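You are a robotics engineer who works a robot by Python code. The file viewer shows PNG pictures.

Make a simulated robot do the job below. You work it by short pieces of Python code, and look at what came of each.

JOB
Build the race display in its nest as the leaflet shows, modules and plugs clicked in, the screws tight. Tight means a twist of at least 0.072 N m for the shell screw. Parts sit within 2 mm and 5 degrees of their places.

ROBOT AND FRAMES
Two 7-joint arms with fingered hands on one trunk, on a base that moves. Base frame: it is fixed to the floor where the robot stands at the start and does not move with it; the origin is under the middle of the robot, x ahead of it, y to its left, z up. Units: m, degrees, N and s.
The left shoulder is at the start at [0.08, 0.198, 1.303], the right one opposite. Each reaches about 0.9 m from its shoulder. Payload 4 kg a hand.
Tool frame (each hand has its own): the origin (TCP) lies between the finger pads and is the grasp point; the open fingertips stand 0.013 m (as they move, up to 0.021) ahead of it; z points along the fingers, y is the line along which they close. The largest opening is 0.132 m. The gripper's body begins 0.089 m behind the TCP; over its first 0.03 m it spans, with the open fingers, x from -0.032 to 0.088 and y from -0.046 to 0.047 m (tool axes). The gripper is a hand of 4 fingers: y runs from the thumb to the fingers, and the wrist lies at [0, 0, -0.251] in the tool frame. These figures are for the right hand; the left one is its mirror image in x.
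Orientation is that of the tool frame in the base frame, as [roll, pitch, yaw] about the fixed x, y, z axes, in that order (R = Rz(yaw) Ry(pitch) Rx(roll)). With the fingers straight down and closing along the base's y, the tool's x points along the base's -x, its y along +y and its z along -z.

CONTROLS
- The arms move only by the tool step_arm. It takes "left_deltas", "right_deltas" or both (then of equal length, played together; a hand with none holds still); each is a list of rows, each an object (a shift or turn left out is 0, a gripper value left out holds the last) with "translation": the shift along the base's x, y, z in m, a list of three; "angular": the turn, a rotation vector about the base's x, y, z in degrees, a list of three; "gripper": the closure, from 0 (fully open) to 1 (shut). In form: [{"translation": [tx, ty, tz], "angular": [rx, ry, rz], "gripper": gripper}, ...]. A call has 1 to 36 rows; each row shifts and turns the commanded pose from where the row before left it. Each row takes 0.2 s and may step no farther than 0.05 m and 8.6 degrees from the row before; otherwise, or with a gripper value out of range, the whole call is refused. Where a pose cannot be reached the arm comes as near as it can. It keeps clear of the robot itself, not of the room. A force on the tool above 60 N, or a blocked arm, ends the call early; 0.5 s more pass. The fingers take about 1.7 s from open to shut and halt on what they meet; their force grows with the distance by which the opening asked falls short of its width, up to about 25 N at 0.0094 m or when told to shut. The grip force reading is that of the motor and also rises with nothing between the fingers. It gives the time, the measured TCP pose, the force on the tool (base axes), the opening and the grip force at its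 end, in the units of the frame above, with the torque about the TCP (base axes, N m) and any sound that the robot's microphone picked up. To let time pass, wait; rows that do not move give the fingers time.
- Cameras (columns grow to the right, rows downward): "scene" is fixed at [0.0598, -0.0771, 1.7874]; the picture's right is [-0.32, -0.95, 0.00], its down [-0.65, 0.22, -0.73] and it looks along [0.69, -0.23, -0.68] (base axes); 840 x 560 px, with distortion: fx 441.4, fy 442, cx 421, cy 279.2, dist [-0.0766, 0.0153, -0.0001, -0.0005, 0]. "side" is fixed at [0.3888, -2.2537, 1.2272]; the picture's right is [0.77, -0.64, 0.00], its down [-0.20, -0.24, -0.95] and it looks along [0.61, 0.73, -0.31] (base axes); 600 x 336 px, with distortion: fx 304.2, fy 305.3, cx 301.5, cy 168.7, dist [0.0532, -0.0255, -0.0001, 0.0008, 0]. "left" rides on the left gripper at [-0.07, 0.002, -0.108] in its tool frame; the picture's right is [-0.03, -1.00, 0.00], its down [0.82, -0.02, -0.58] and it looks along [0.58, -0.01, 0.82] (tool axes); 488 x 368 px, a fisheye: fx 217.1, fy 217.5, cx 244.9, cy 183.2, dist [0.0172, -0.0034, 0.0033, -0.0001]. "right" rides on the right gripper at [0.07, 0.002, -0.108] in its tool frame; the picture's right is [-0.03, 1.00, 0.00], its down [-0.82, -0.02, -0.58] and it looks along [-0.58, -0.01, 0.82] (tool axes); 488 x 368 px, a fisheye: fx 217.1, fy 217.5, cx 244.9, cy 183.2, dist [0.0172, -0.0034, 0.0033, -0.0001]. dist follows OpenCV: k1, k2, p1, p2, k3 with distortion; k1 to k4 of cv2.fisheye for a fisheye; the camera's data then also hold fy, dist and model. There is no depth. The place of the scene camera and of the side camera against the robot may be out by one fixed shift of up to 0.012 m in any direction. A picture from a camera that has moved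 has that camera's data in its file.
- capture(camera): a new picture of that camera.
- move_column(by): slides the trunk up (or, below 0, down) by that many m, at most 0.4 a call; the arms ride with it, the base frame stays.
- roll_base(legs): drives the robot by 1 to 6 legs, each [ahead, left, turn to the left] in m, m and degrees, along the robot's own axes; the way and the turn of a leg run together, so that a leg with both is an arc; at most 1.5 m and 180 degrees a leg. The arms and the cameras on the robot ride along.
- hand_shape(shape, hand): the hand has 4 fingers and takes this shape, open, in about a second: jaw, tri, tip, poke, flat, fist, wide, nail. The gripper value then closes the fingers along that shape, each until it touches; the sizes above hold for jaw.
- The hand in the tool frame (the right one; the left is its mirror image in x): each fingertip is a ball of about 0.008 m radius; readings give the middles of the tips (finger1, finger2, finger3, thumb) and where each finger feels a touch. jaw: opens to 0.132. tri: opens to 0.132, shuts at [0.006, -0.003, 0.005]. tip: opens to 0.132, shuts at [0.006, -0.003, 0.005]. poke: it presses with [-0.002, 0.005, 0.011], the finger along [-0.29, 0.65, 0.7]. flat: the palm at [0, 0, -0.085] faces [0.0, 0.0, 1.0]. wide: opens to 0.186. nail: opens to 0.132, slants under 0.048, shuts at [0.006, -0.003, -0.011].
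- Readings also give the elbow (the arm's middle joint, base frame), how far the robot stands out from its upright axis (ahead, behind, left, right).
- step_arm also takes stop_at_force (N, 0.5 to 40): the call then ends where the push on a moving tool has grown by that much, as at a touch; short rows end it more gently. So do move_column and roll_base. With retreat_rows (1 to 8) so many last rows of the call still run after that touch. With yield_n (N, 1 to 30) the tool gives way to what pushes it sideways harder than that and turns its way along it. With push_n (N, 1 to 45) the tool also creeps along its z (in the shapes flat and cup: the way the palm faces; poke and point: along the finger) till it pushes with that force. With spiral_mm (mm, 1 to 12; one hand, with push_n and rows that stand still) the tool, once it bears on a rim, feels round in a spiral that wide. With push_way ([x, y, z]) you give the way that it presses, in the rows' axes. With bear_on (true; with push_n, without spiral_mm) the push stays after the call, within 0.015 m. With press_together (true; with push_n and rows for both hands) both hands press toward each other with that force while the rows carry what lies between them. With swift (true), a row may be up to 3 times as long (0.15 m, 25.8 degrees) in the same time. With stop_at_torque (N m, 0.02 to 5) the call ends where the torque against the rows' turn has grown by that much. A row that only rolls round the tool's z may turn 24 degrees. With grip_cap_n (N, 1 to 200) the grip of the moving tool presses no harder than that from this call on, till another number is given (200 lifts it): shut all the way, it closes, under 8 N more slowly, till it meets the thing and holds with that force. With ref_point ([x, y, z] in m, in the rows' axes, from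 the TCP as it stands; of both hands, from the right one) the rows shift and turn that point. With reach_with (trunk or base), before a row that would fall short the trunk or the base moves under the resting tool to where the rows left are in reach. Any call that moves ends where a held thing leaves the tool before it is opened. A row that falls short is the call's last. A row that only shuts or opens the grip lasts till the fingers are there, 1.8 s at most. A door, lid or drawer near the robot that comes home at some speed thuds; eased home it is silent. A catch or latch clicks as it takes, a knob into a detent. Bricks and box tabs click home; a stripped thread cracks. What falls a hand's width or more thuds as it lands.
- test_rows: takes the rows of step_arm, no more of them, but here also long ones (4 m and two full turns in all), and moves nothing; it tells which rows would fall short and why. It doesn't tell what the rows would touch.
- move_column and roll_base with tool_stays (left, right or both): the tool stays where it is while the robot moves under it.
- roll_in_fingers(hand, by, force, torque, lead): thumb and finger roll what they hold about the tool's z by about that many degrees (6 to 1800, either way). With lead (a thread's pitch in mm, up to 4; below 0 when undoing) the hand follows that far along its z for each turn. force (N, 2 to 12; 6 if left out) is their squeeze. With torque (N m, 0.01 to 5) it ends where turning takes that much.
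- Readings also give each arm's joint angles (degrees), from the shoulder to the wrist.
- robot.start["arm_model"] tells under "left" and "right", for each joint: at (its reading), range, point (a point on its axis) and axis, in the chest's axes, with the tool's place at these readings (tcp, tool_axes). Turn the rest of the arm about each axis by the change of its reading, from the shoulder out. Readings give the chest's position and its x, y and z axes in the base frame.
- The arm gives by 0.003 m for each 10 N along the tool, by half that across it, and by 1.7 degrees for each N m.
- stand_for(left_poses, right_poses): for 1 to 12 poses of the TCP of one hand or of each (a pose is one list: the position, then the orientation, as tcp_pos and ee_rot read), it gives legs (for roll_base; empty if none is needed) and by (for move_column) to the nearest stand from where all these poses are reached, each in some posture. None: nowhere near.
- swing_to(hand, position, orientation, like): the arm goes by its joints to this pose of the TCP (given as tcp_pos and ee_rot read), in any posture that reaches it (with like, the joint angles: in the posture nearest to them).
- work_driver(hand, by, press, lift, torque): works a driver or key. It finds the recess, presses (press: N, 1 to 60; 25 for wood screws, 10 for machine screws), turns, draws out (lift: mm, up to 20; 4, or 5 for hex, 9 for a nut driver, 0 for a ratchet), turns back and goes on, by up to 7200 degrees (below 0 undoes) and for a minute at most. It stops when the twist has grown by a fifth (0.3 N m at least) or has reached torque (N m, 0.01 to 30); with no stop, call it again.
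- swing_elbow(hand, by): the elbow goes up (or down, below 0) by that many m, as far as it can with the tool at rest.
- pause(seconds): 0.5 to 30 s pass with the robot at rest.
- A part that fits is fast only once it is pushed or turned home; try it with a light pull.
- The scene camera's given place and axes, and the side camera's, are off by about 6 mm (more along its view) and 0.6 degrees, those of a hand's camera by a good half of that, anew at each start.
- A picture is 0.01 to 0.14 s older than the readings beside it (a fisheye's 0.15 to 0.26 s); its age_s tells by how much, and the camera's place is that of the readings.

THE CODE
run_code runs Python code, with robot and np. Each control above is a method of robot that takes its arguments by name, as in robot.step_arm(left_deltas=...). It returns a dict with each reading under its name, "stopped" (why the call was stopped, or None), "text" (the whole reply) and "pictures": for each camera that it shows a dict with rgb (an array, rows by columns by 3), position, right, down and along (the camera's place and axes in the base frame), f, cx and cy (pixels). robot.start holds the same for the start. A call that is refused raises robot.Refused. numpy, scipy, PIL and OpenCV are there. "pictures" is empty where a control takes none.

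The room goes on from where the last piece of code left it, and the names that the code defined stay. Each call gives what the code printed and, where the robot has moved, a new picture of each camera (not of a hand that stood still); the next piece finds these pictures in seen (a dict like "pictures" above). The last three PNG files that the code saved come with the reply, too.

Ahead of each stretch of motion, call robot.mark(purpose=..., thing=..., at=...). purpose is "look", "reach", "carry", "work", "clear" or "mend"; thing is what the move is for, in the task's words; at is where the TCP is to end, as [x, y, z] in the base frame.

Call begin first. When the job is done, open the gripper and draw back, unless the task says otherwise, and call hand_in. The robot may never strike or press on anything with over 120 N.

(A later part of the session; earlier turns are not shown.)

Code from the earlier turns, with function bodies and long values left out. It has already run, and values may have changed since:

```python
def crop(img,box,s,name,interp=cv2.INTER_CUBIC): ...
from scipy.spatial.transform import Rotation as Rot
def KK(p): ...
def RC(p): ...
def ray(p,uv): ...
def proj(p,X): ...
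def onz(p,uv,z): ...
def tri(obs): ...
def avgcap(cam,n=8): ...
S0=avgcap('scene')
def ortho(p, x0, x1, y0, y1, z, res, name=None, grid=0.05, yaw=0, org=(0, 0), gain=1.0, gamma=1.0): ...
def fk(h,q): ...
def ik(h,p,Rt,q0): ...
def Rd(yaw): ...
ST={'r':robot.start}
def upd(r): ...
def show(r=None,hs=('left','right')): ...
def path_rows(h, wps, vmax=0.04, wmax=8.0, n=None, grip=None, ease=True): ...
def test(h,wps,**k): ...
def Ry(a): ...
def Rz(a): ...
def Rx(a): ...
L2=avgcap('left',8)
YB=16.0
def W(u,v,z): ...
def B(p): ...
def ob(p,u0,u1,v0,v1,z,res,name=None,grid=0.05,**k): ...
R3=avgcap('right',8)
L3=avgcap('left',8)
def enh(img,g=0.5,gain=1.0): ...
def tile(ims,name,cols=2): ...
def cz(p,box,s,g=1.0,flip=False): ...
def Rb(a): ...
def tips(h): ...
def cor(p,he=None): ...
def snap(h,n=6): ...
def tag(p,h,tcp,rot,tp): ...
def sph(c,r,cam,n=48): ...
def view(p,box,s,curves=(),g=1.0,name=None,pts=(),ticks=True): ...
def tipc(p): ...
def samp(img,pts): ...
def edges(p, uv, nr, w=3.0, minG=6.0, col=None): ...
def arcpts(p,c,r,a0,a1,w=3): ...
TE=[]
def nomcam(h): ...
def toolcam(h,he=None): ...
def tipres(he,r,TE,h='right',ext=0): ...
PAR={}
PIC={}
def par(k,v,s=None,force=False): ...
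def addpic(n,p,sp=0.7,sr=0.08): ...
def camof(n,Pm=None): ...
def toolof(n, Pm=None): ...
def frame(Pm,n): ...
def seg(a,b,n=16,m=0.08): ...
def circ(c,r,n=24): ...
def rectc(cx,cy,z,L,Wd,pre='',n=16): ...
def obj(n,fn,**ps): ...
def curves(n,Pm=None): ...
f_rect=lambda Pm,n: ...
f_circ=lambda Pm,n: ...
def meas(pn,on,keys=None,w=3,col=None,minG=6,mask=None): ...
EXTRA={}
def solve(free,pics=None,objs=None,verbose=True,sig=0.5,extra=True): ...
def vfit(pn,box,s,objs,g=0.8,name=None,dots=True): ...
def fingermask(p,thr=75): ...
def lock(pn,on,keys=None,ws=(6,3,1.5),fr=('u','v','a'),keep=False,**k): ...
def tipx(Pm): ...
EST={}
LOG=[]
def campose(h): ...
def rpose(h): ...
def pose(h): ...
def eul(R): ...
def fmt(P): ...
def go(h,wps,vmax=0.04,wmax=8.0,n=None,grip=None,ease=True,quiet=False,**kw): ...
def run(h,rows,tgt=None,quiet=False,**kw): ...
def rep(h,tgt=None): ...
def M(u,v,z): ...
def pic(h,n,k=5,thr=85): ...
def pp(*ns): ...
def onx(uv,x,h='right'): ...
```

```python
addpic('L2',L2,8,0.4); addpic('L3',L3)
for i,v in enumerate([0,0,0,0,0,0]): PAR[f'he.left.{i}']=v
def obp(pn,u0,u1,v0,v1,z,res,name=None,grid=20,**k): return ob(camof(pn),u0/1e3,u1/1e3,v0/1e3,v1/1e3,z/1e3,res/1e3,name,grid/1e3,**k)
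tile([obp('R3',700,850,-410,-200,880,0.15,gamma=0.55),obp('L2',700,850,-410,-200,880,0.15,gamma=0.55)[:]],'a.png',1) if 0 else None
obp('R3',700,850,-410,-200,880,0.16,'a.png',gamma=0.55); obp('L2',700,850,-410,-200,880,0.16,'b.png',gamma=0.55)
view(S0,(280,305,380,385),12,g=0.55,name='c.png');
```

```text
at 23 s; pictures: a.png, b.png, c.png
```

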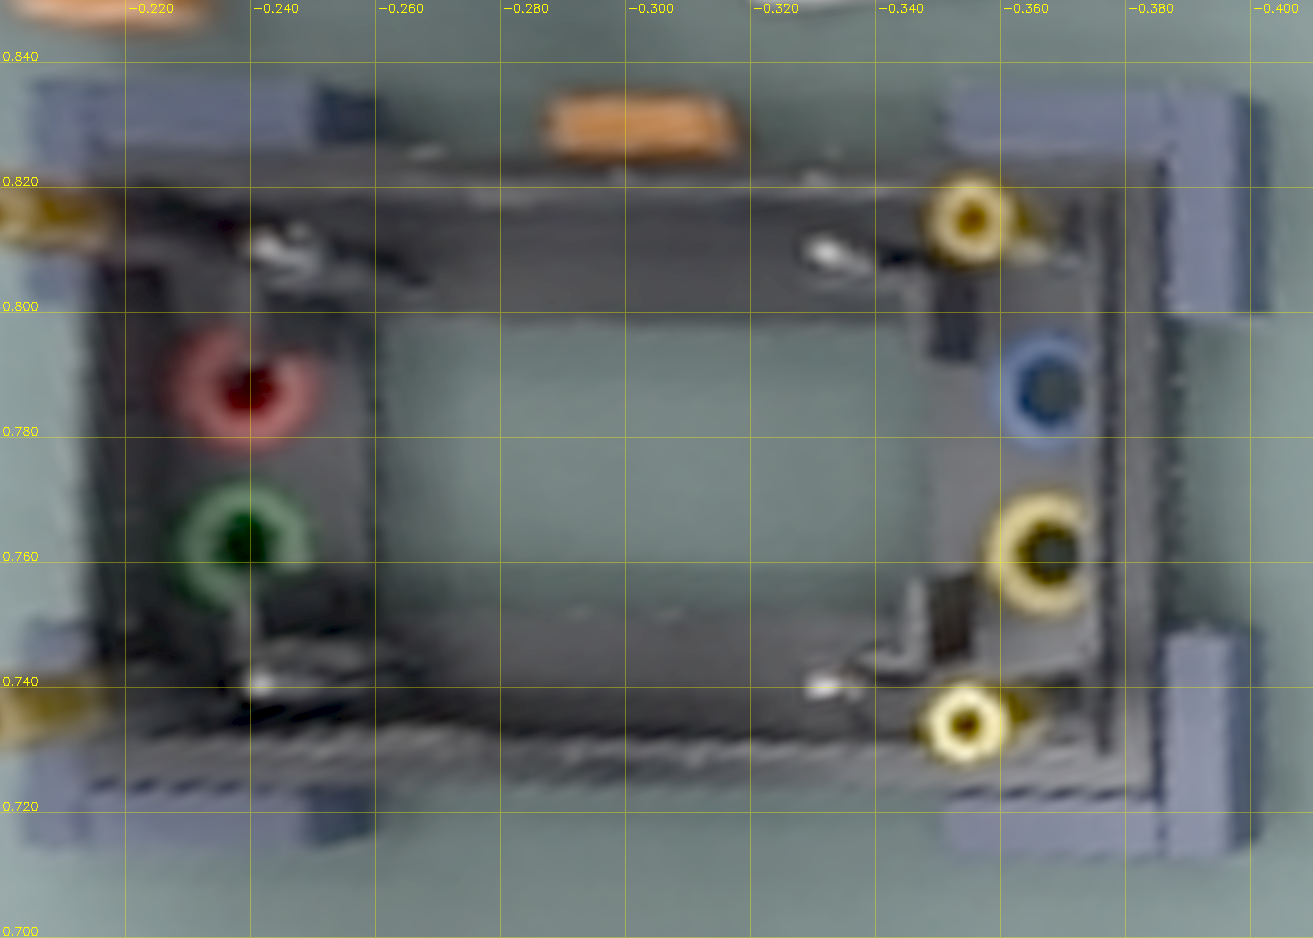

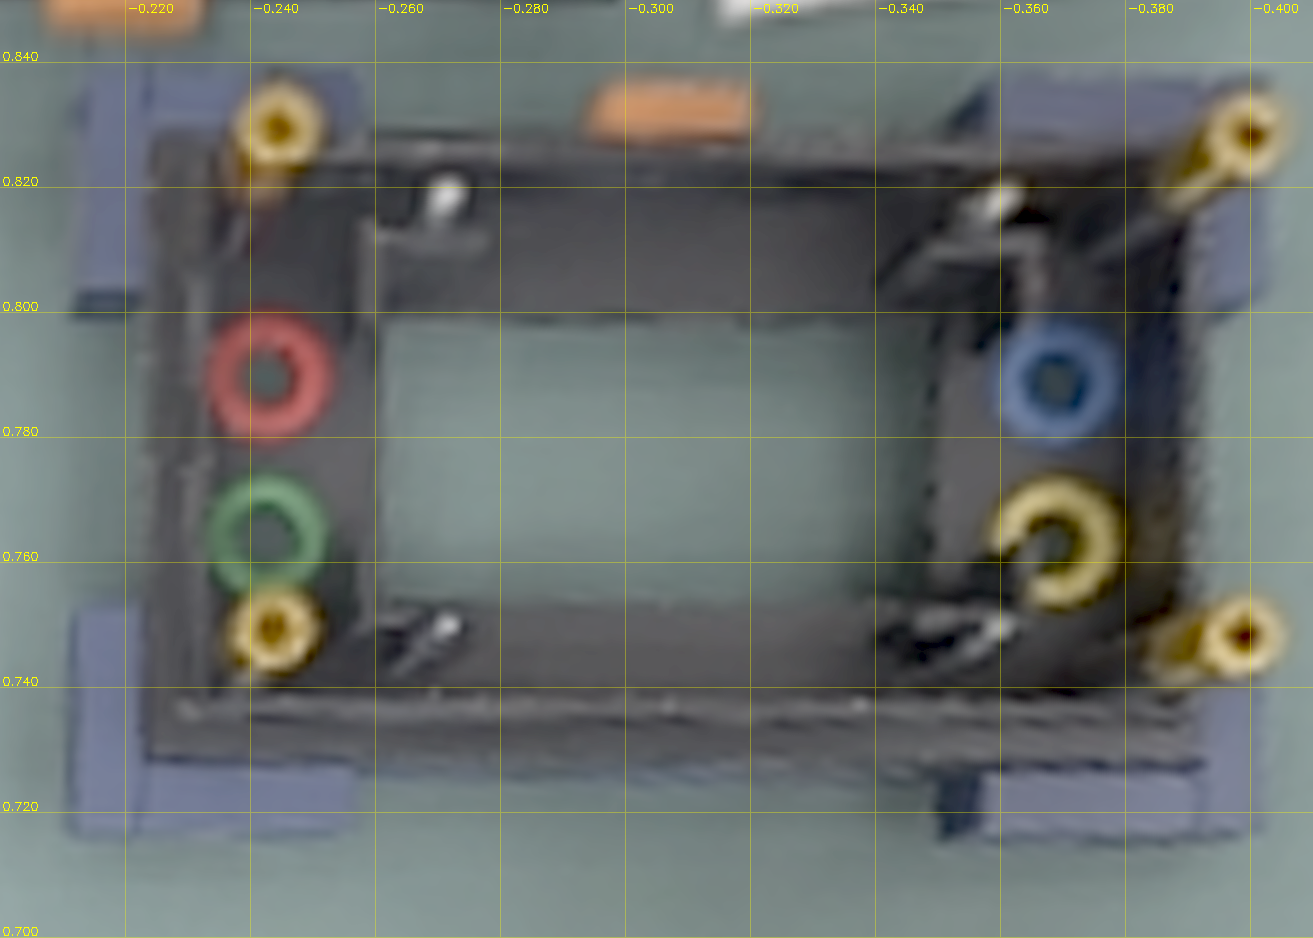

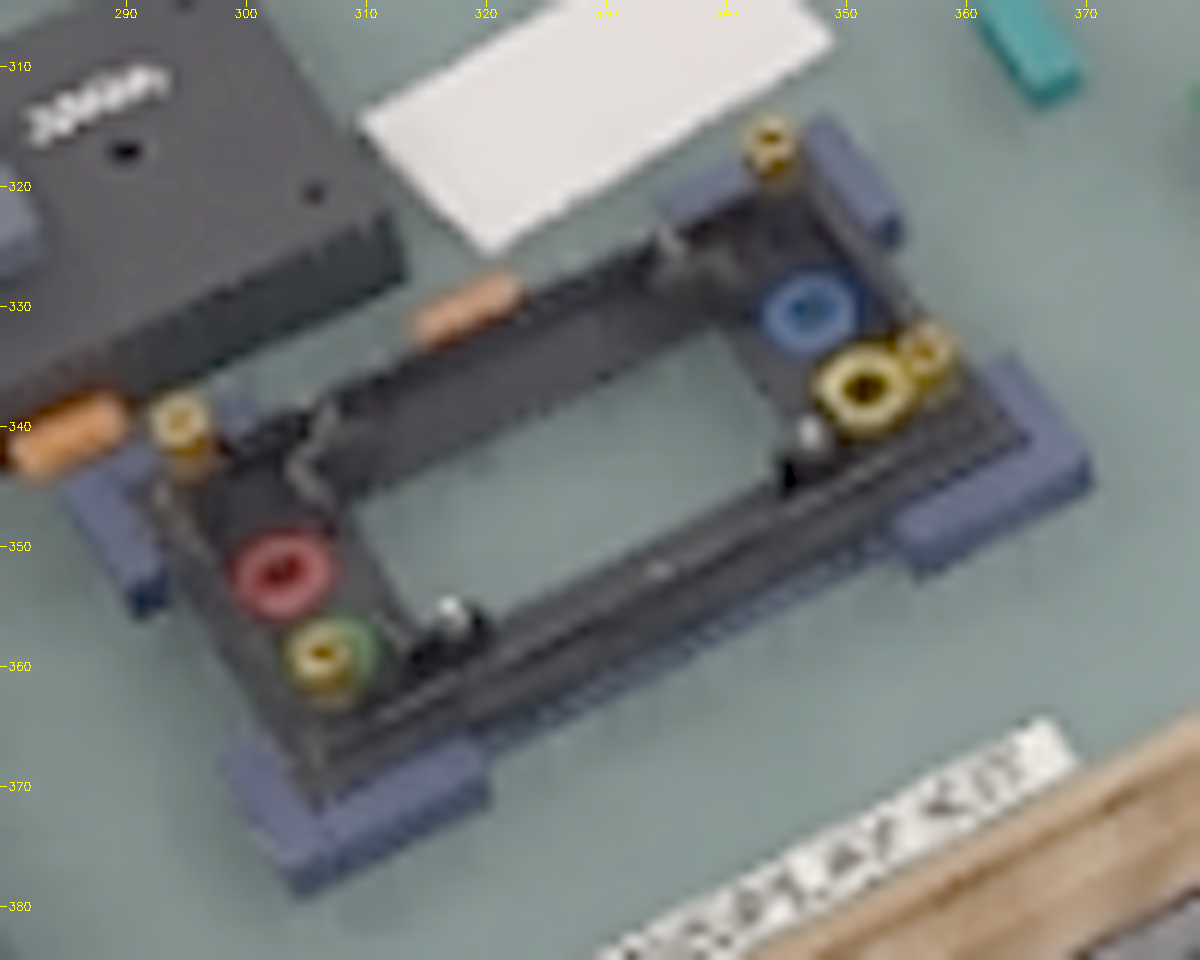

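```python
def sync(n):
    h=PIC[n]['hand']; EST[h]=toolof(n)
sync('R5')
o,Rg=frame(PAR,'glass'); Rt=Rb(PAR['glass.a'])
tg=o+Rt@np.array([0.006,0.001,0])
go('right',[([tg[0],tg[1],0.886],Rt)],vmax=0.02,grip=0.56)
print(tips('right'))
p=pic('right','R6')
lock('R6','glass',fr=('u','v','a','L','W'),col=[-.6,-.4,-.7],minG=4); lock('R6','pink',col=[-1,0,0],fr=('u','v','r')); lock('R6','white',col=[-.6,-.6,-.6],fr=('u','v','r'))
solve(['he.right','pic.R3','pic.R4','pic.R5','pic.R6','glass','lcd','pink','white','tipr','tipe'],verbose=False); pp('he.right','pic.R6','glass','lcd')
def intool(pn,on):
    t,R=toolof(pn); o,Ro=frame(PAR,on); return np.round((o-t)@R*1000,2),np.round(Rot.from_matrix(R.T@Ro@Rx(180)).as_euler('ZYX',degrees=True),2)
print(intool('R6','glass'))
vfit('R6',(60,0,420,260),4,['glass'],name='a.png');
```

```text
t=24.5 right cam [ 972.5 -642.5  886.3] [-111.16   -0.05   -0.11] | read [ 972.1 -642.5  886.8] [-111.2    0.    -0. ] | aim [ 971. -643.  886.] [-111.27    0.      0.  ]
   F [-2.4  0.6  0.3] T [0.0, -0.12, 0.0] open 0.0568 grip 0.0 q [13.8, 27.6, 29.9, 27.5, 148.2, 102.4, -24.3]
   > right_touch: [-, -, [-0.022, -0.0682, -0.0488], -]
[[ 0.0181  0.0296 -0.0055]
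 [-0.0176  0.0292 -0.0058]
 [-0.0177 -0.0291 -0.0048]
 [ 0.0175 -0.0333 -0.0043]]
he.right {'0': 3.69, '1': 4.4, '2': -0.13, '3': 0.03, '4': -0.01, '5': -0.02}
pic.R6 {'0': 0.5, '1': -0.21, '2': -0.32, '3': -0.01, '4': -0.02, '5': -0.01}
glass {'u': 973.61, 'v': -637.65, 'z': 870.27, 'a': -111.27, 'L': 99.11, 'W': 54.63}
lcd {'u': 852.92, 'v': -581.95, 'z': 873.68, 'a': -120.57, 'L': 98.53, 'W': 53.16}
(array([-5.23,  1.15, 15.93]), array([ 0.09, -0.06,  0.03]))
at 25 s; pictures: scene, right, side, a.png
```

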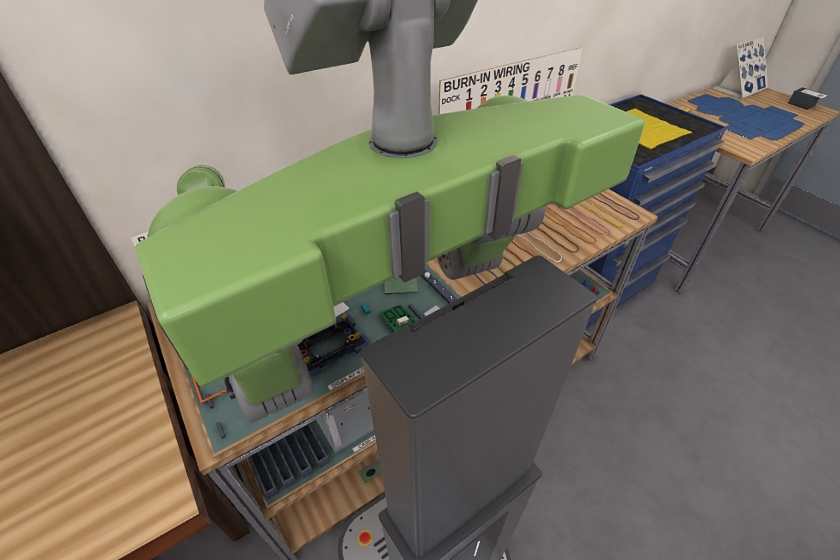

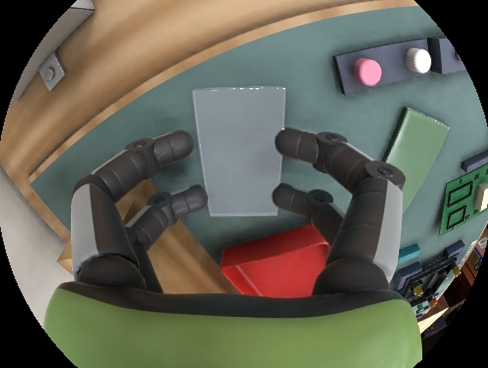

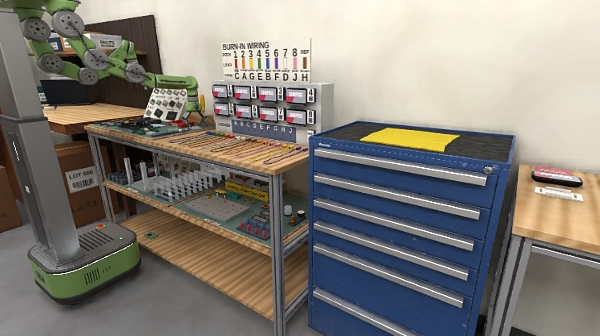

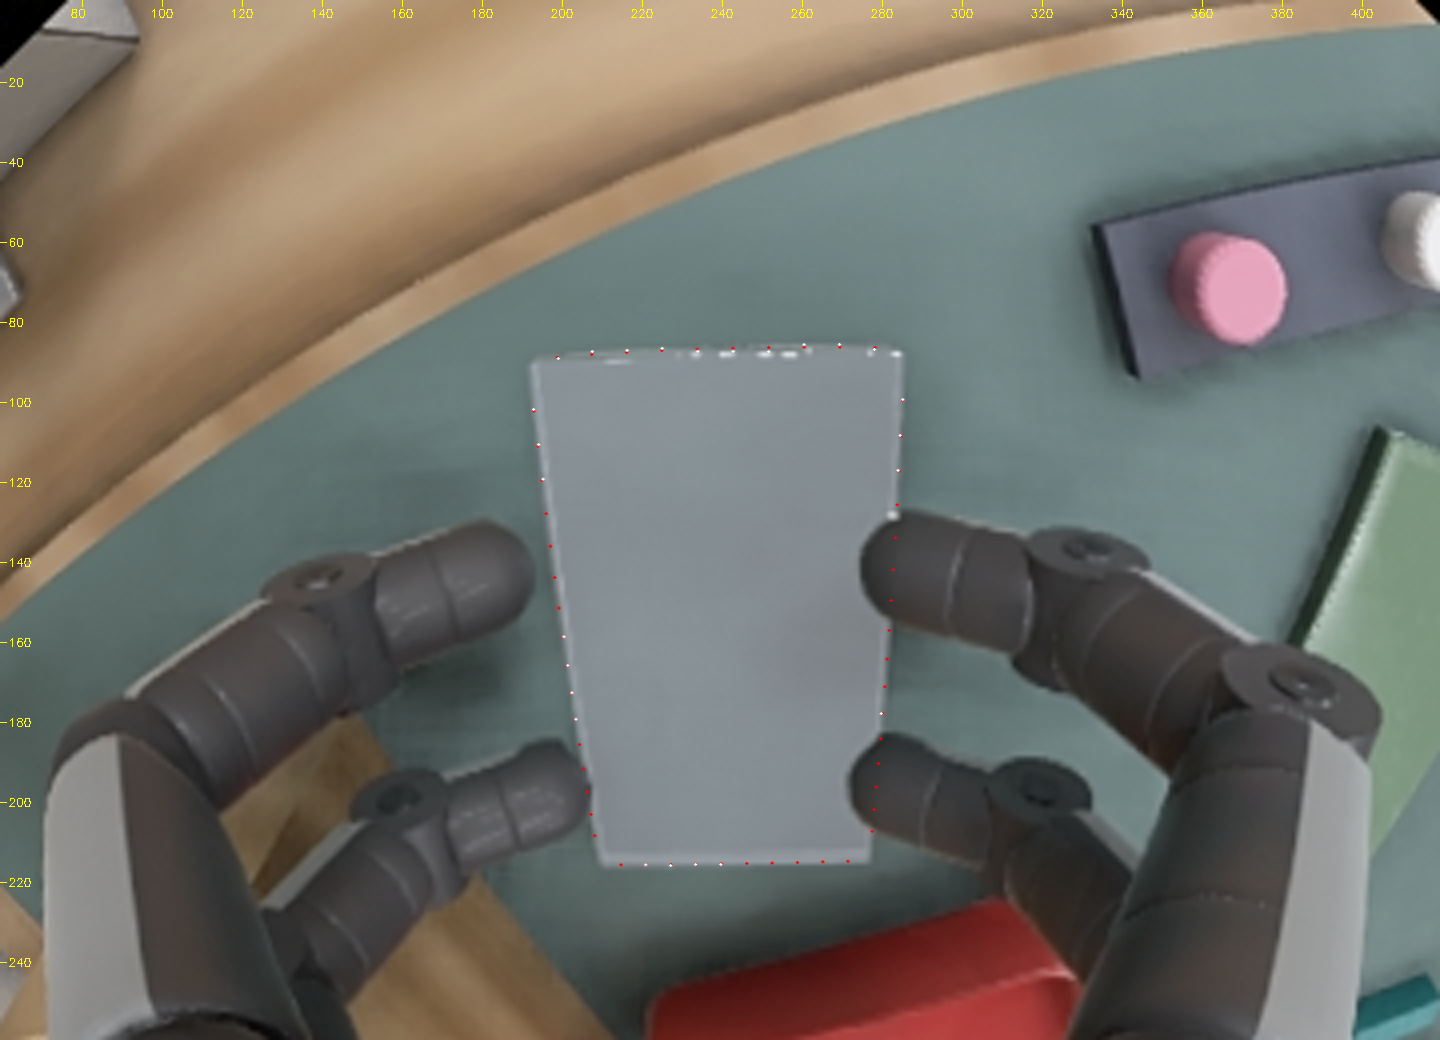

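```python
sync('R6')
o,Rg=frame(PAR,'glass'); Rt=Rb(PAR['glass.a'])
tg=o+Rt@np.array([0.0075,0.002,0])
go('right',[([tg[0],tg[1],0.884],Rt)],vmax=0.02,n=2,grip=0.53)
print(tips('right'))
p=pic('right','R7'); lock('R7','glass',fr=('u','v','a','L','W'),col=[-.6,-.4,-.7],minG=4); solve(['pic.R7'],['R7'],verbose=False,extra=False); print(intool('R7','glass'))
```

```text
t=25.5 right cam [ 968.3 -644.7  886.5] [-111.28   -0.11    0.08] | read [ 968.  -644.   884.4] [-111.2    0.    -0. ] | aim [ 969.  -643.9  884. ] [-111.27    0.      0.  ]
   F [-0.3  0.6 -1.2] T [0.02, -0.02, -0.02] open 0.0623 grip 0.0 q [14.1, 26.2, 30.8, 28.3, 148.0, 102.6, -24.6]
[[ 0.0176  0.0392 -0.0014]
 [-0.018   0.0394 -0.0012]
 [-0.0175 -0.0397 -0.0017]
 [ 0.0184 -0.0385 -0.0011]]
(array([-7.75, -1.58, 14.92]), array([-0.02, -0.12, -0.09]))
at 26 s; pictures: scene, right, side
```

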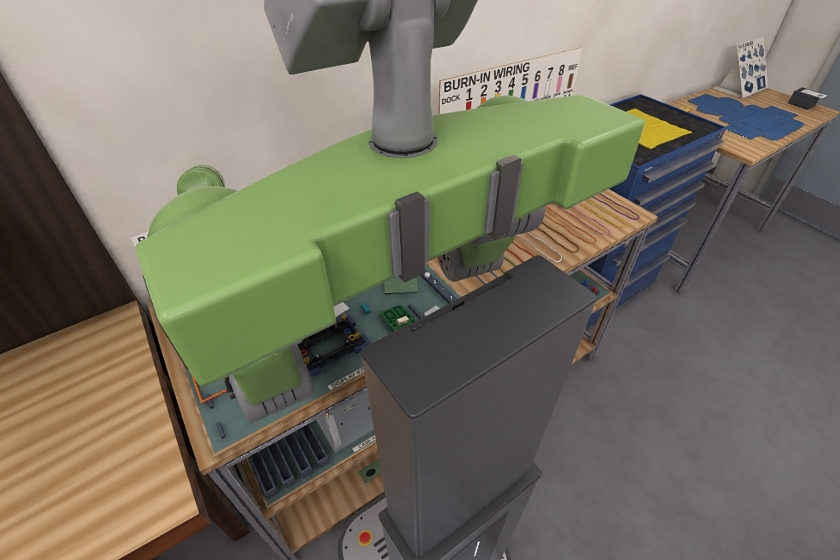

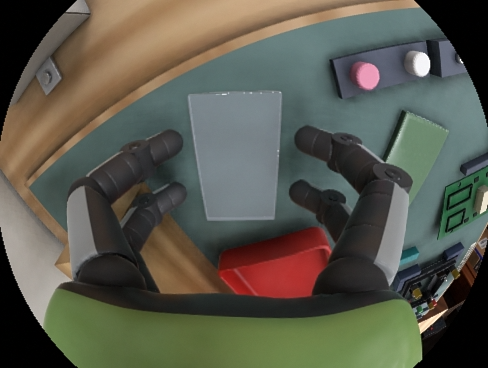

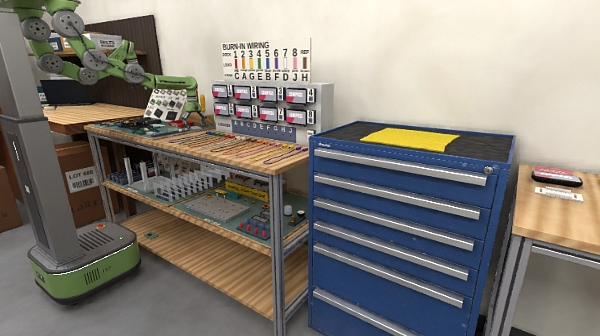

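```python
def dz(h,d,step=0.003,**kw):
    n=max(1,int(np.ceil(abs(d)/step))); rows=[{'translation':[0,0,d/n]} for i in range(n)]
    p,R=pose(h); return run(h,rows,(p+[0,0,d],R),**kw)
dz('right',-0.016,0.002,stop_at_force=3)
print(tips('right'))
p=pic('right','R8'); lock('R8','glass',fr=('u','v','a','L','W'),col=[-.6,-.4,-.7],minG=4); solve(['pic.R8'],['R8'],verbose=False,extra=False); print(intool('R8','glass'))
```

```text
t=27.2 right cam [ 968.1 -643.9  877.6] [-111.15    0.01   -0.04] | read [ 967.9 -642.8  876.6] [-111.2    0.    -0.1] | aim [ 968.3 -644.7  870.5] [-111.28   -0.11    0.08]
   F [0.3 0.7 0.9] T [0.01, -0.01, 0.0] open 0.062 grip 0.1 q [14.0, 26.8, 29.3, 28.0, 148.7, 101.2, -24.0]
   > stopped in row 6 (right hand): the force on the tool changed by as much as was asked; the commanded pose now lies on the row's line, as far along as the tool got
[[ 0.0176  0.0392 -0.0014]
 [-0.018   0.0394 -0.0012]
 [-0.0181 -0.0392 -0.0009]
 [ 0.0184 -0.0385 -0.0011]]
(array([-7.64, -3.74,  6.42]), array([ 0.12, -0.01,  0.07]))
at 27 s; pictures: scene, right, side
```

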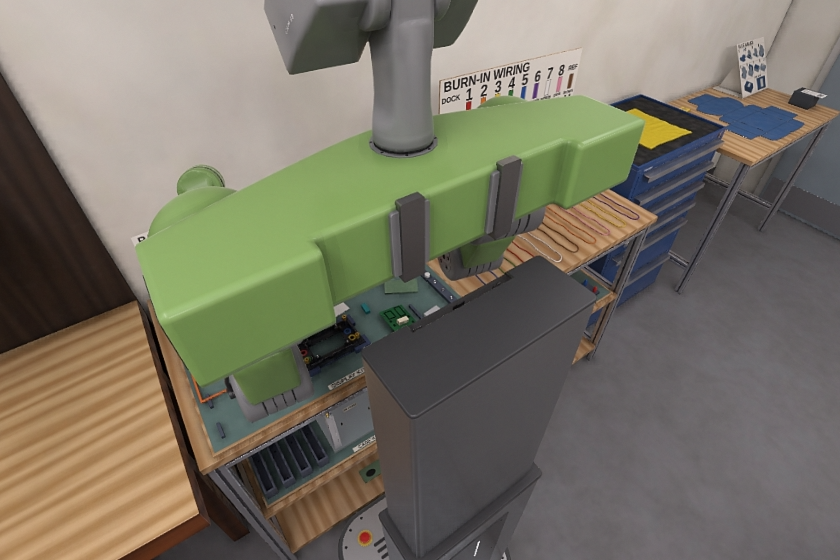

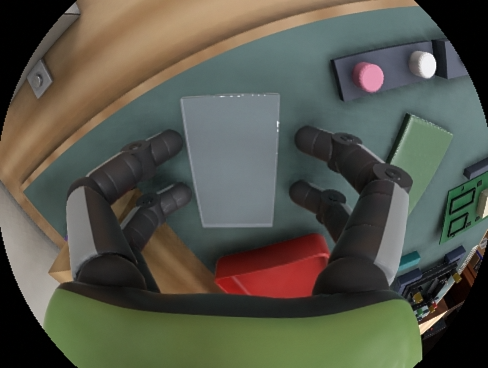

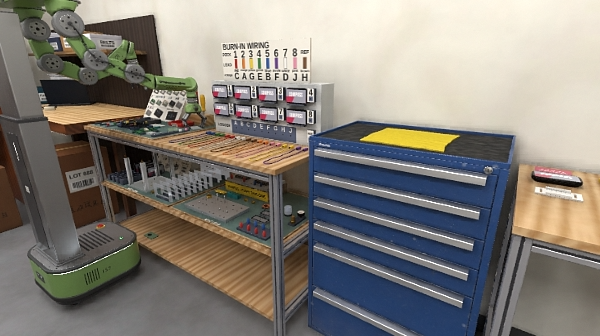

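```python
Z0={'translation':[0,0,0]}
def still(h,n,grip=None,**kw):
    rows=[dict(Z0) for i in range(n)]
    if grip is not None:
        for w in rows: w['gripper']=grip
    return run(h,rows,None,**kw)
sy=(Rt@np.array([0,-0.0005,0])).tolist()
run('right',[{'translation':sy},{'translation':sy},dict(Z0),dict(Z0)],push_n=4)
print(tips('right'))
p=pic('right','R9'); lock('R9','glass',fr=('u','v','a','L','W'),col=[-.6,-.4,-.7],minG=4); solve(['pic.R9'],['R9'],verbose=False,extra=False); print(intool('R9','glass'))
```

```text
t=28.2 right cam [ 968.5 -644.2  877.5] [-111.15   -0.02   -0.02] | read [ 968.3 -643.1  876.4] [-111.2    0.    -0. ]
   F [-2.3  0.1  5.4] T [-0.01, 0.13, 0.02] open 0.0618 grip 0.1 q [14.0, 27.5, 28.7, 27.6, 148.8, 100.8, -23.8]
   > left_mean force: [-0.21, -0.09, -0.35]
   > right_mean force: [-2.3, -0.57, 4.35]
   > right_touch: [[0.0181, 0.0394, 0.0077], [-0.0193, 0.0393, 0.008], [-0.0187, -0.0375, 0.0084], [0.0187, -0.0399, 0.0076]]
[[ 0.0176  0.0392 -0.0014]
 [-0.018   0.0394 -0.0012]
 [-0.0181 -0.0392 -0.0009]
 [ 0.0184 -0.0385 -0.0011]]
(array([-7.81, -3.1 ,  6.39]), array([ 0.12, -0.03,  0.04]))
at 28 s; pictures: scene, side
```

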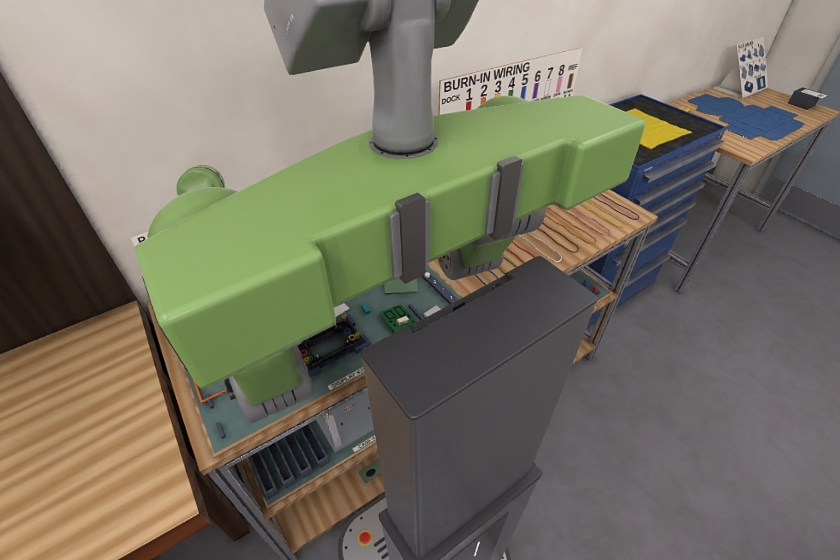

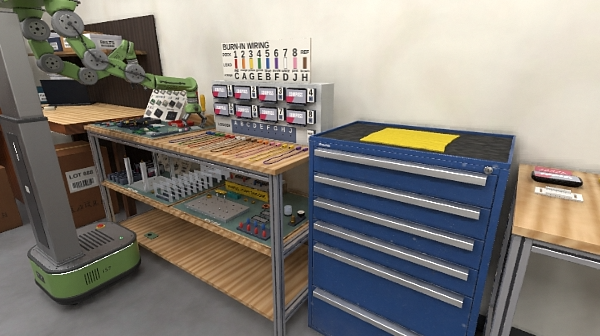

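```python
still('right',1,grip=1.0,push_n=3,grip_cap_n=5)
print(tips('right'))
p=pic('right','R10'); 
vfit('R10',(120,60,360,250),5,[],name='a.png');
```

```text
t=28.9 right cam [ 968.9 -643.7  876.1] [-111.29   -0.1    -0.  ] | read [ 969.2 -642.8  874.5] [-111.2    0.    -0. ]
   F [-0.2 -0.1 -0.7] T [0.0, 0.0, 0.01] open 0.0503 grip 0.1 q [14.0, 27.4, 28.6, 27.8, 149.0, 100.5, -23.6]
[[ 0.0183  0.0308 -0.0102]
 [-0.0183  0.0319 -0.0099]
 [-0.0187 -0.0305 -0.0097]
 [ 0.0181 -0.033  -0.0086]]
at 30 s; pictures: scene, right, side, a.png
```

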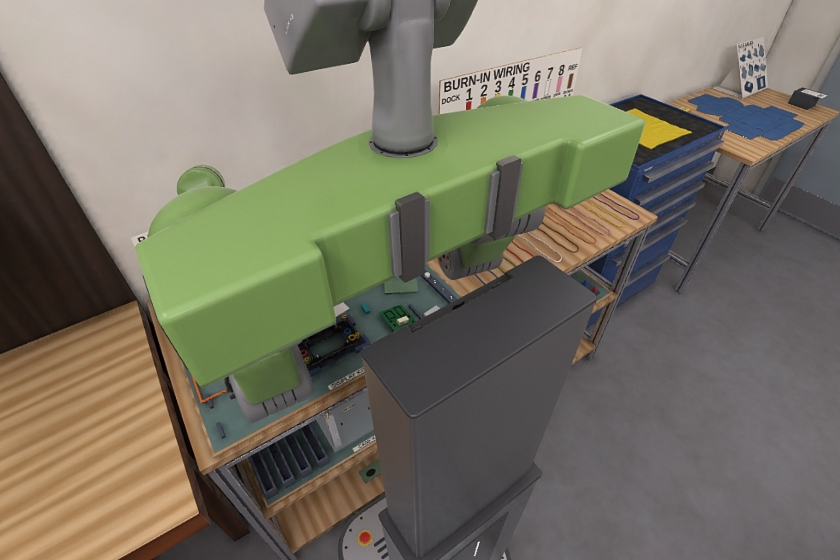

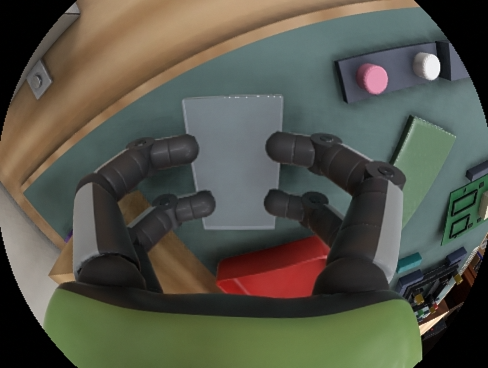

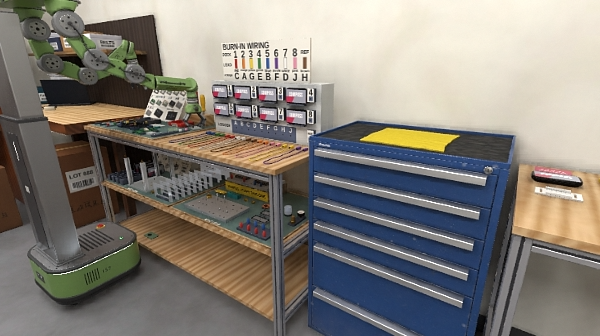

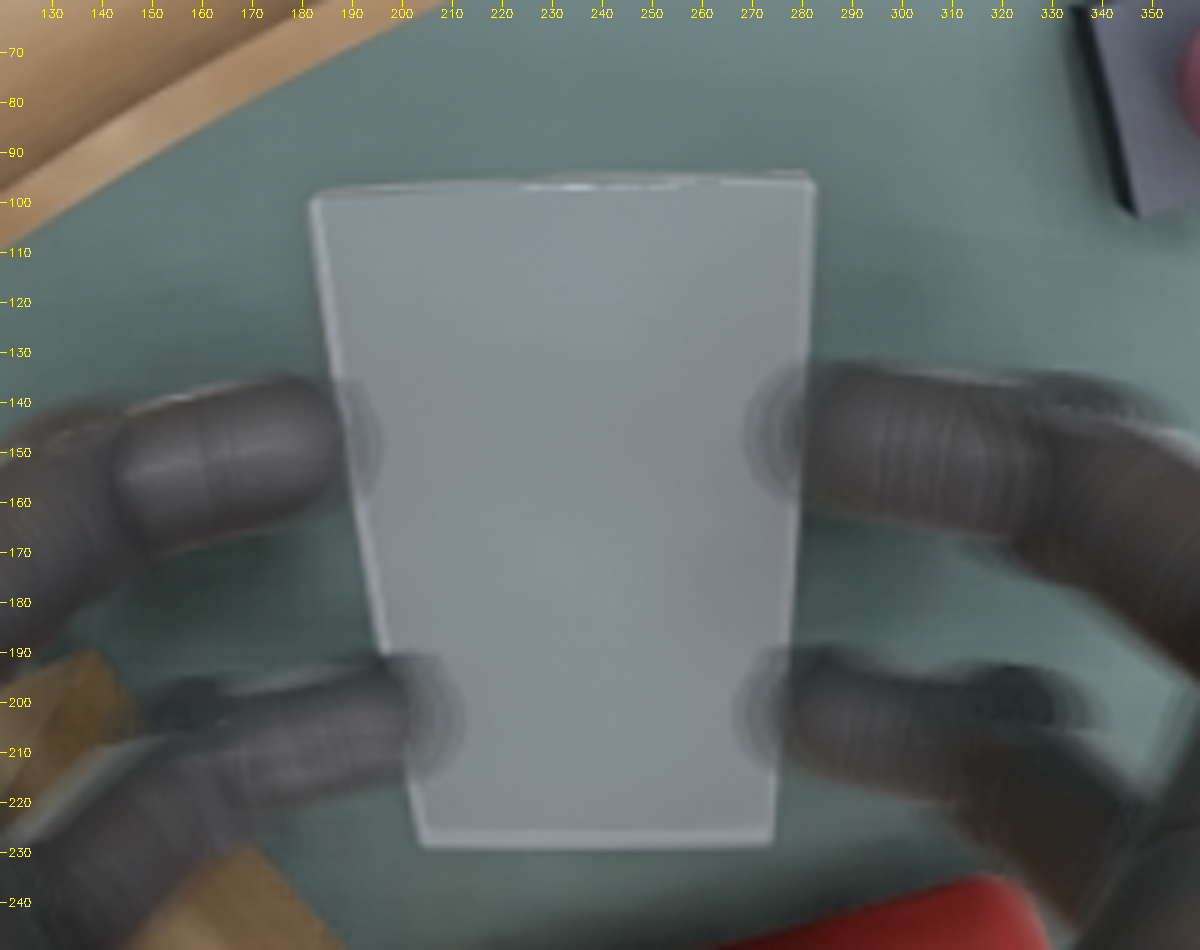

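```python
robot.mark(purpose='mend',thing='glass (step 2)',at=W(0.970,-0.644,0.871).tolist())
p=pic('right','R10',3)
view(p,(20,190,130,290),8,name='a.png')
sy=(Rt@np.array([0,-0.002,0])).tolist()
run('right',[{'translation':sy,'gripper':0.575},{'translation':[0,0,0],'gripper':0.575}],grip_cap_n=200)
still('right',1,grip=0.575)
print(tips('right'))
p=pic('right','R11'); lock('R11','glass',fr=('u','v','a','L','W'),col=[-.6,-.4,-.7],minG=4); solve(['pic.R11'],['R11'],verbose=False,extra=False); print(intool('R11','glass'))
vfit('R11',(120,60,360,250),5,['glass'],name='b.png');
```

```text
t=31.4 right cam [ 969.8 -644.8  876.6] [-111.32   -0.08   -0.04] | read [ 971.  -643.9  876. ] [-111.2    0.    -0. ]
   F [-0.6  0.2 -0.5] T [-0.01, -0.01, 0.02] open 0.0533 grip 0.0 q [14.1, 28.3, 27.9, 27.3, 149.1, 100.2, -23.6]
   > right_touch: [-, -, [-0.022, -0.0714, -0.0507], -]
t=31.8 right cam [ 969.6 -644.8  876.4] [-111.32   -0.08   -0.01] | read [ 970.7 -643.8  875.9] [-111.2    0.    -0. ]
   F [-1.6 -0.2 -1. ] T [0.04, -0.02, 0.0] open 0.0556 grip 0.2 q [14.1, 28.2, 27.9, 27.3, 149.1, 100.2, -23.5]
   > left_mean force: [0.13, -0.02, 0.2]
   > right_mean force: [-1.35, -0.26, -0.42]
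   > right_touch: [-, -, [-0.0222, -0.0707, -0.0517], -]
[[ 0.0184  0.0356 -0.006 ]
 [-0.0177  0.0363 -0.0047]
 [-0.0184 -0.0363 -0.005 ]
 [ 0.0182 -0.0362 -0.006 ]]
(array([-8.04, -0.63,  5.72]), array([-0.06, -0.08, -0.01]))
at 32 s; pictures: scene, right, side, a.png, b.png
```

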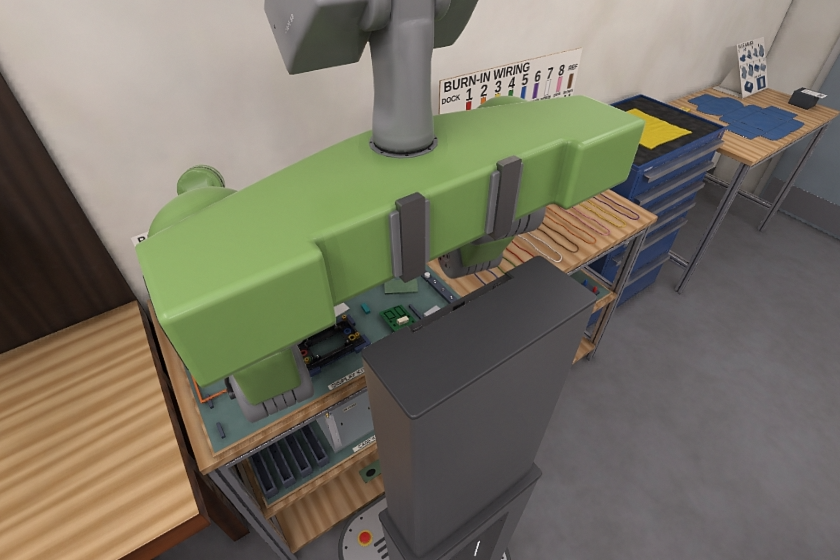

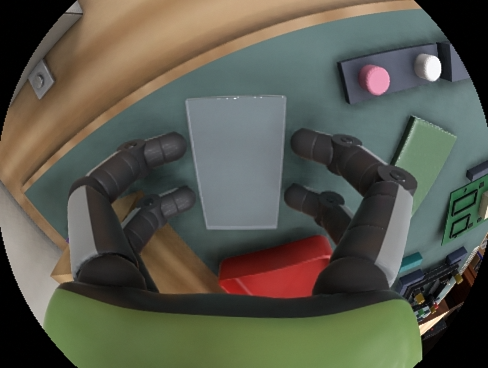

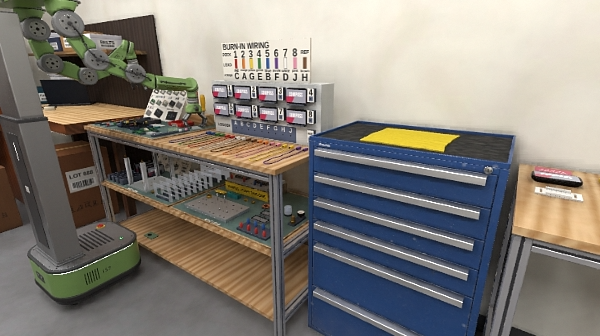

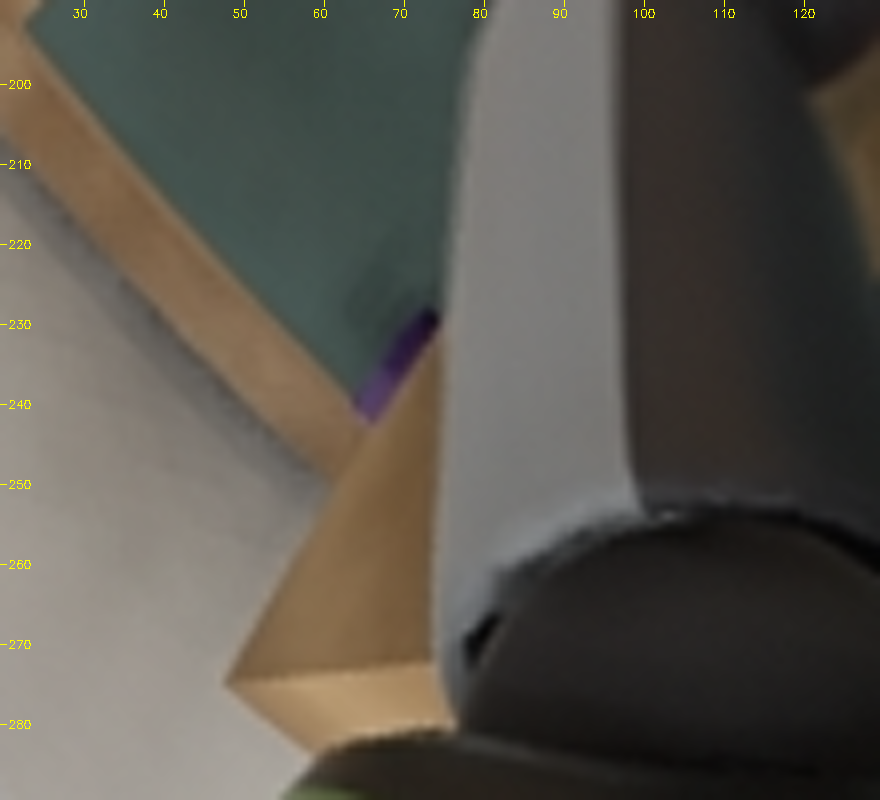

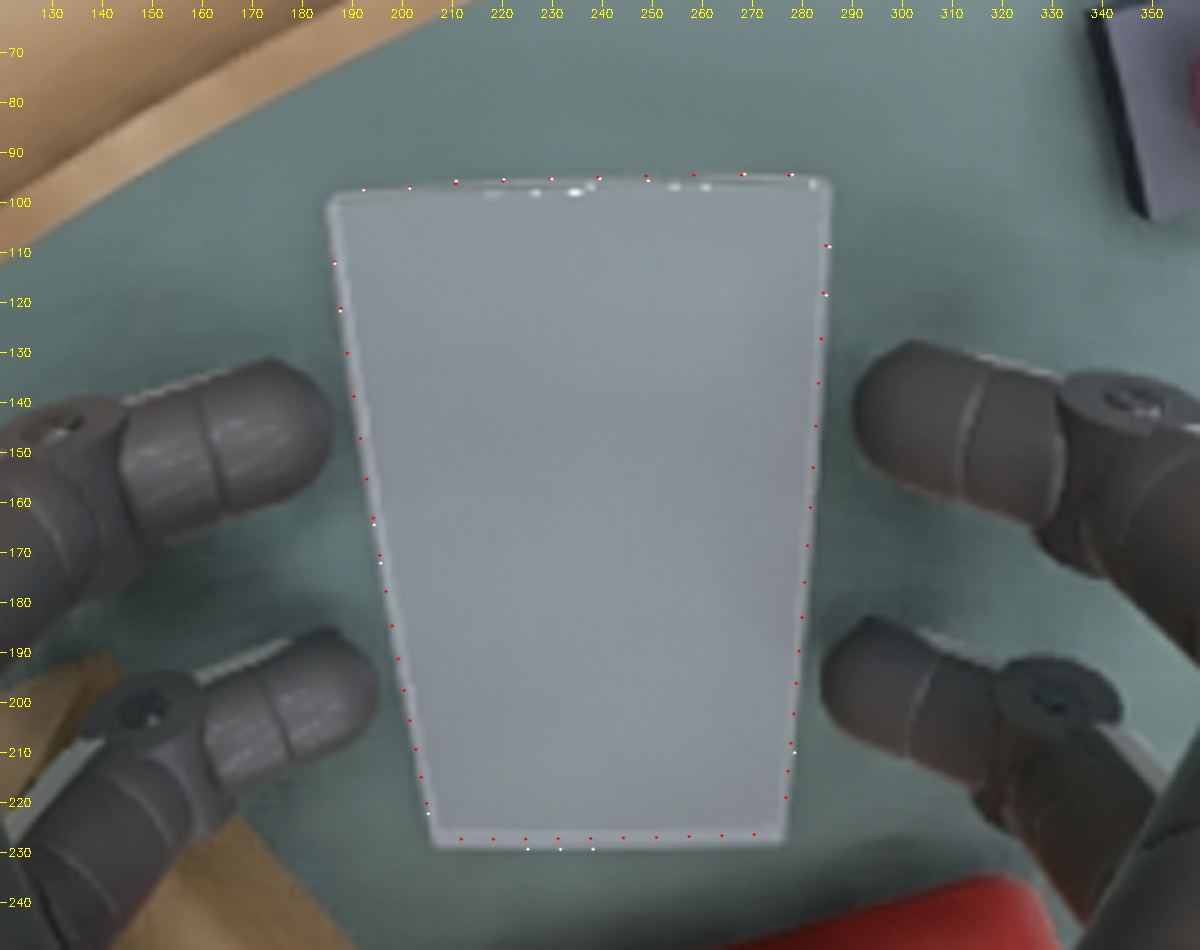

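```python
robot.mark(purpose='reach',thing='glass (step 2)',at=W(0.970,-0.644,0.869).tolist())
run('right',[{'translation':[0,0,-0.002],'gripper':0.603},{'translation':[0,0,-0.002]}],quiet=True)
print(tips('right'))
run('right',[{'translation':[0,0,-0.001]}]*3+[dict(Z0)]*3,push_n=4)
print(tips('right'))
p=pic('right','R12',3); lock('R12','glass',fr=('u','v','a','L','W'),col=[-.6,-.4,-.7],minG=4); solve(['pic.R12'],['R12'],verbose=False,extra=False); print(intool('R12','glass'))
vfit('R12',(150,80,330,250),6,['glass'],name='b.png');
```

```text
[[ 0.0185  0.0298 -0.0065]
 [-0.0176  0.0294 -0.0071]
 [-0.0183 -0.0298 -0.0071]
 [ 0.0183 -0.0298 -0.0067]]
t=33.6 right cam [ 969.9 -645.4  870.3] [-111.22   -0.02    0.05] | read [ 969.6 -643.3  868.9] [-111.2    0.    -0. ]
   F [-2.3  0.2 -1.1] T [0.02, -0.09, 0.02] open 0.0517 grip 0.1 q [14.0, 28.9, 26.6, 27.0, 149.7, 98.9, -22.9]
   > right_touch: [-, -, [-0.0221, -0.0705, -0.0514], -]
   > stopped in row 3 (right hand): the held thing left the tool; the commanded pose is now the measured one
[[ 0.0187  0.0336 -0.0083]
 [-0.0179  0.035  -0.0076]
 [-0.0187 -0.0326 -0.0076]
 [ 0.0187 -0.0341 -0.0071]]
(array([-7.71, -0.98, -0.08]), array([ 0.05, -0.  , -0.04]))
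at 34 s; pictures: scene, right, side, b.png
```

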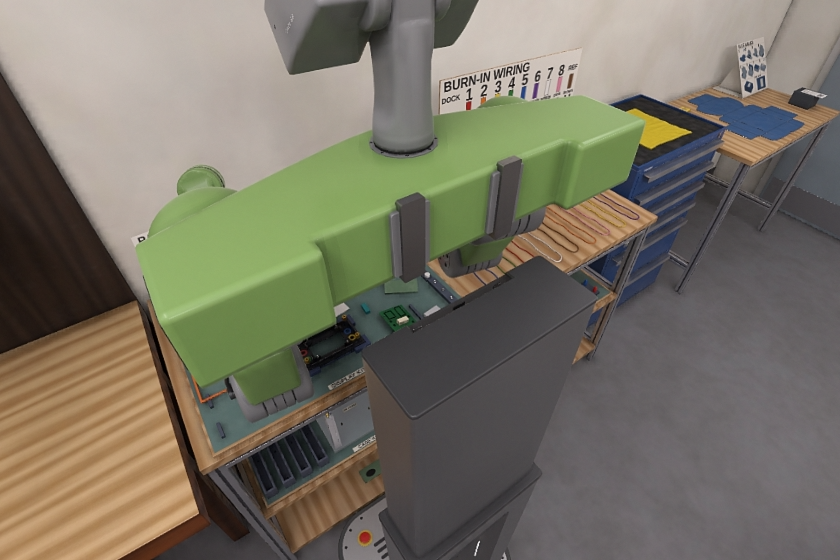

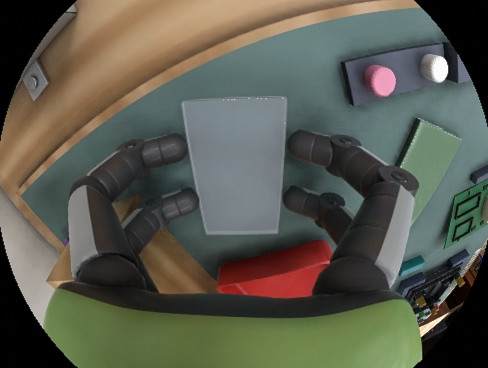

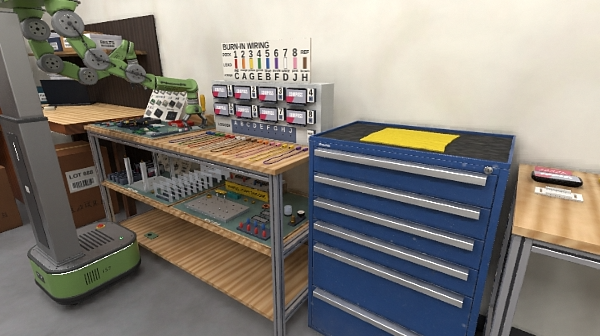

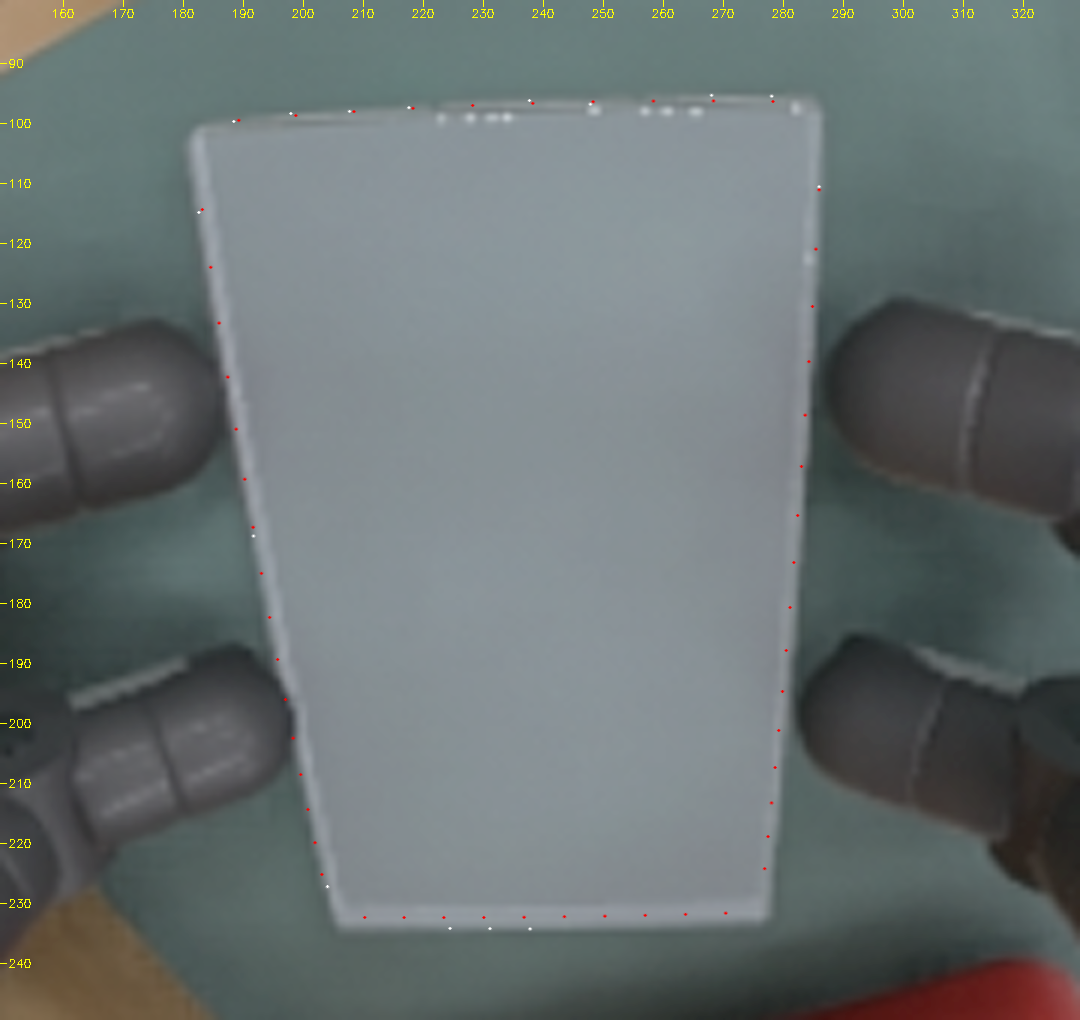

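```python
still('right',4,push_n=4)
print(tips('right'))
r=ST['r']
if r['right_contact_force'][2]>2:
    still('right',3,grip=1.0,push_n=3,grip_cap_n=6)
    print(tips('right'))
p=pic('right','R13',2); 
vfit('R13',(150,80,330,250),6,[],name='b.png');
```

```text
t=34.9 right cam [ 969.6 -645.2  870. ] [-111.21    0.03    0.01] | read [ 969.3 -643.1  868.7] [-111.2    0.1   -0. ]
   F [-4.5  0.5  4.8] T [0.06, 0.03, 0.05] open 0.0518 grip 0.0 q [14.0, 29.4, 26.1, 26.8, 149.9, 98.6, -22.8]
   > left_mean force: [0.03, 0.01, -0.12]
   > right_mean force: [-3.14, -1.22, 3.84]
   > right_touch: [[0.0182, 0.0308, 0.0015], [-0.0178, 0.0317, 0.0006], [-0.0226, -0.0722, -0.0517], -]
[[ 0.0187  0.0336 -0.0083]
 [-0.0181  0.0345 -0.0084]
 [-0.0183 -0.0335 -0.0073]
 [ 0.0187 -0.0341 -0.0071]]
t=36.2 right cam [ 969.3 -644.3  870.2] [-111.29    0.07    0.1 ] | read [ 970.4 -644.3  869.2] [-111.3    0.1    0.1]
   F [-3.  -0.6  2.6] T [0.03, -0.06, -0.01] open 0.0484 grip 5.4 q [14.0, 29.3, 26.0, 26.9, 150.0, 98.4, -22.7]
   > left_mean force: [-0.2, 0.14, -0.31]
   > right_mean force: [-2.3, -0.65, 2.46]
   > right_touch: [[0.0191, 0.0274, -0.0034], [-0.018, 0.0265, -0.0027], [-0.0191, -0.0261, -0.0025], [0.0182, -0.0256, -0.0026]]
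[[ 0.0183  0.0312 -0.0098]
 [-0.0183  0.0317 -0.0102]
 [-0.0188 -0.0297 -0.0101]
 [ 0.0182 -0.0314 -0.0088]]
at 36 s; pictures: scene, right, side, b.png
```

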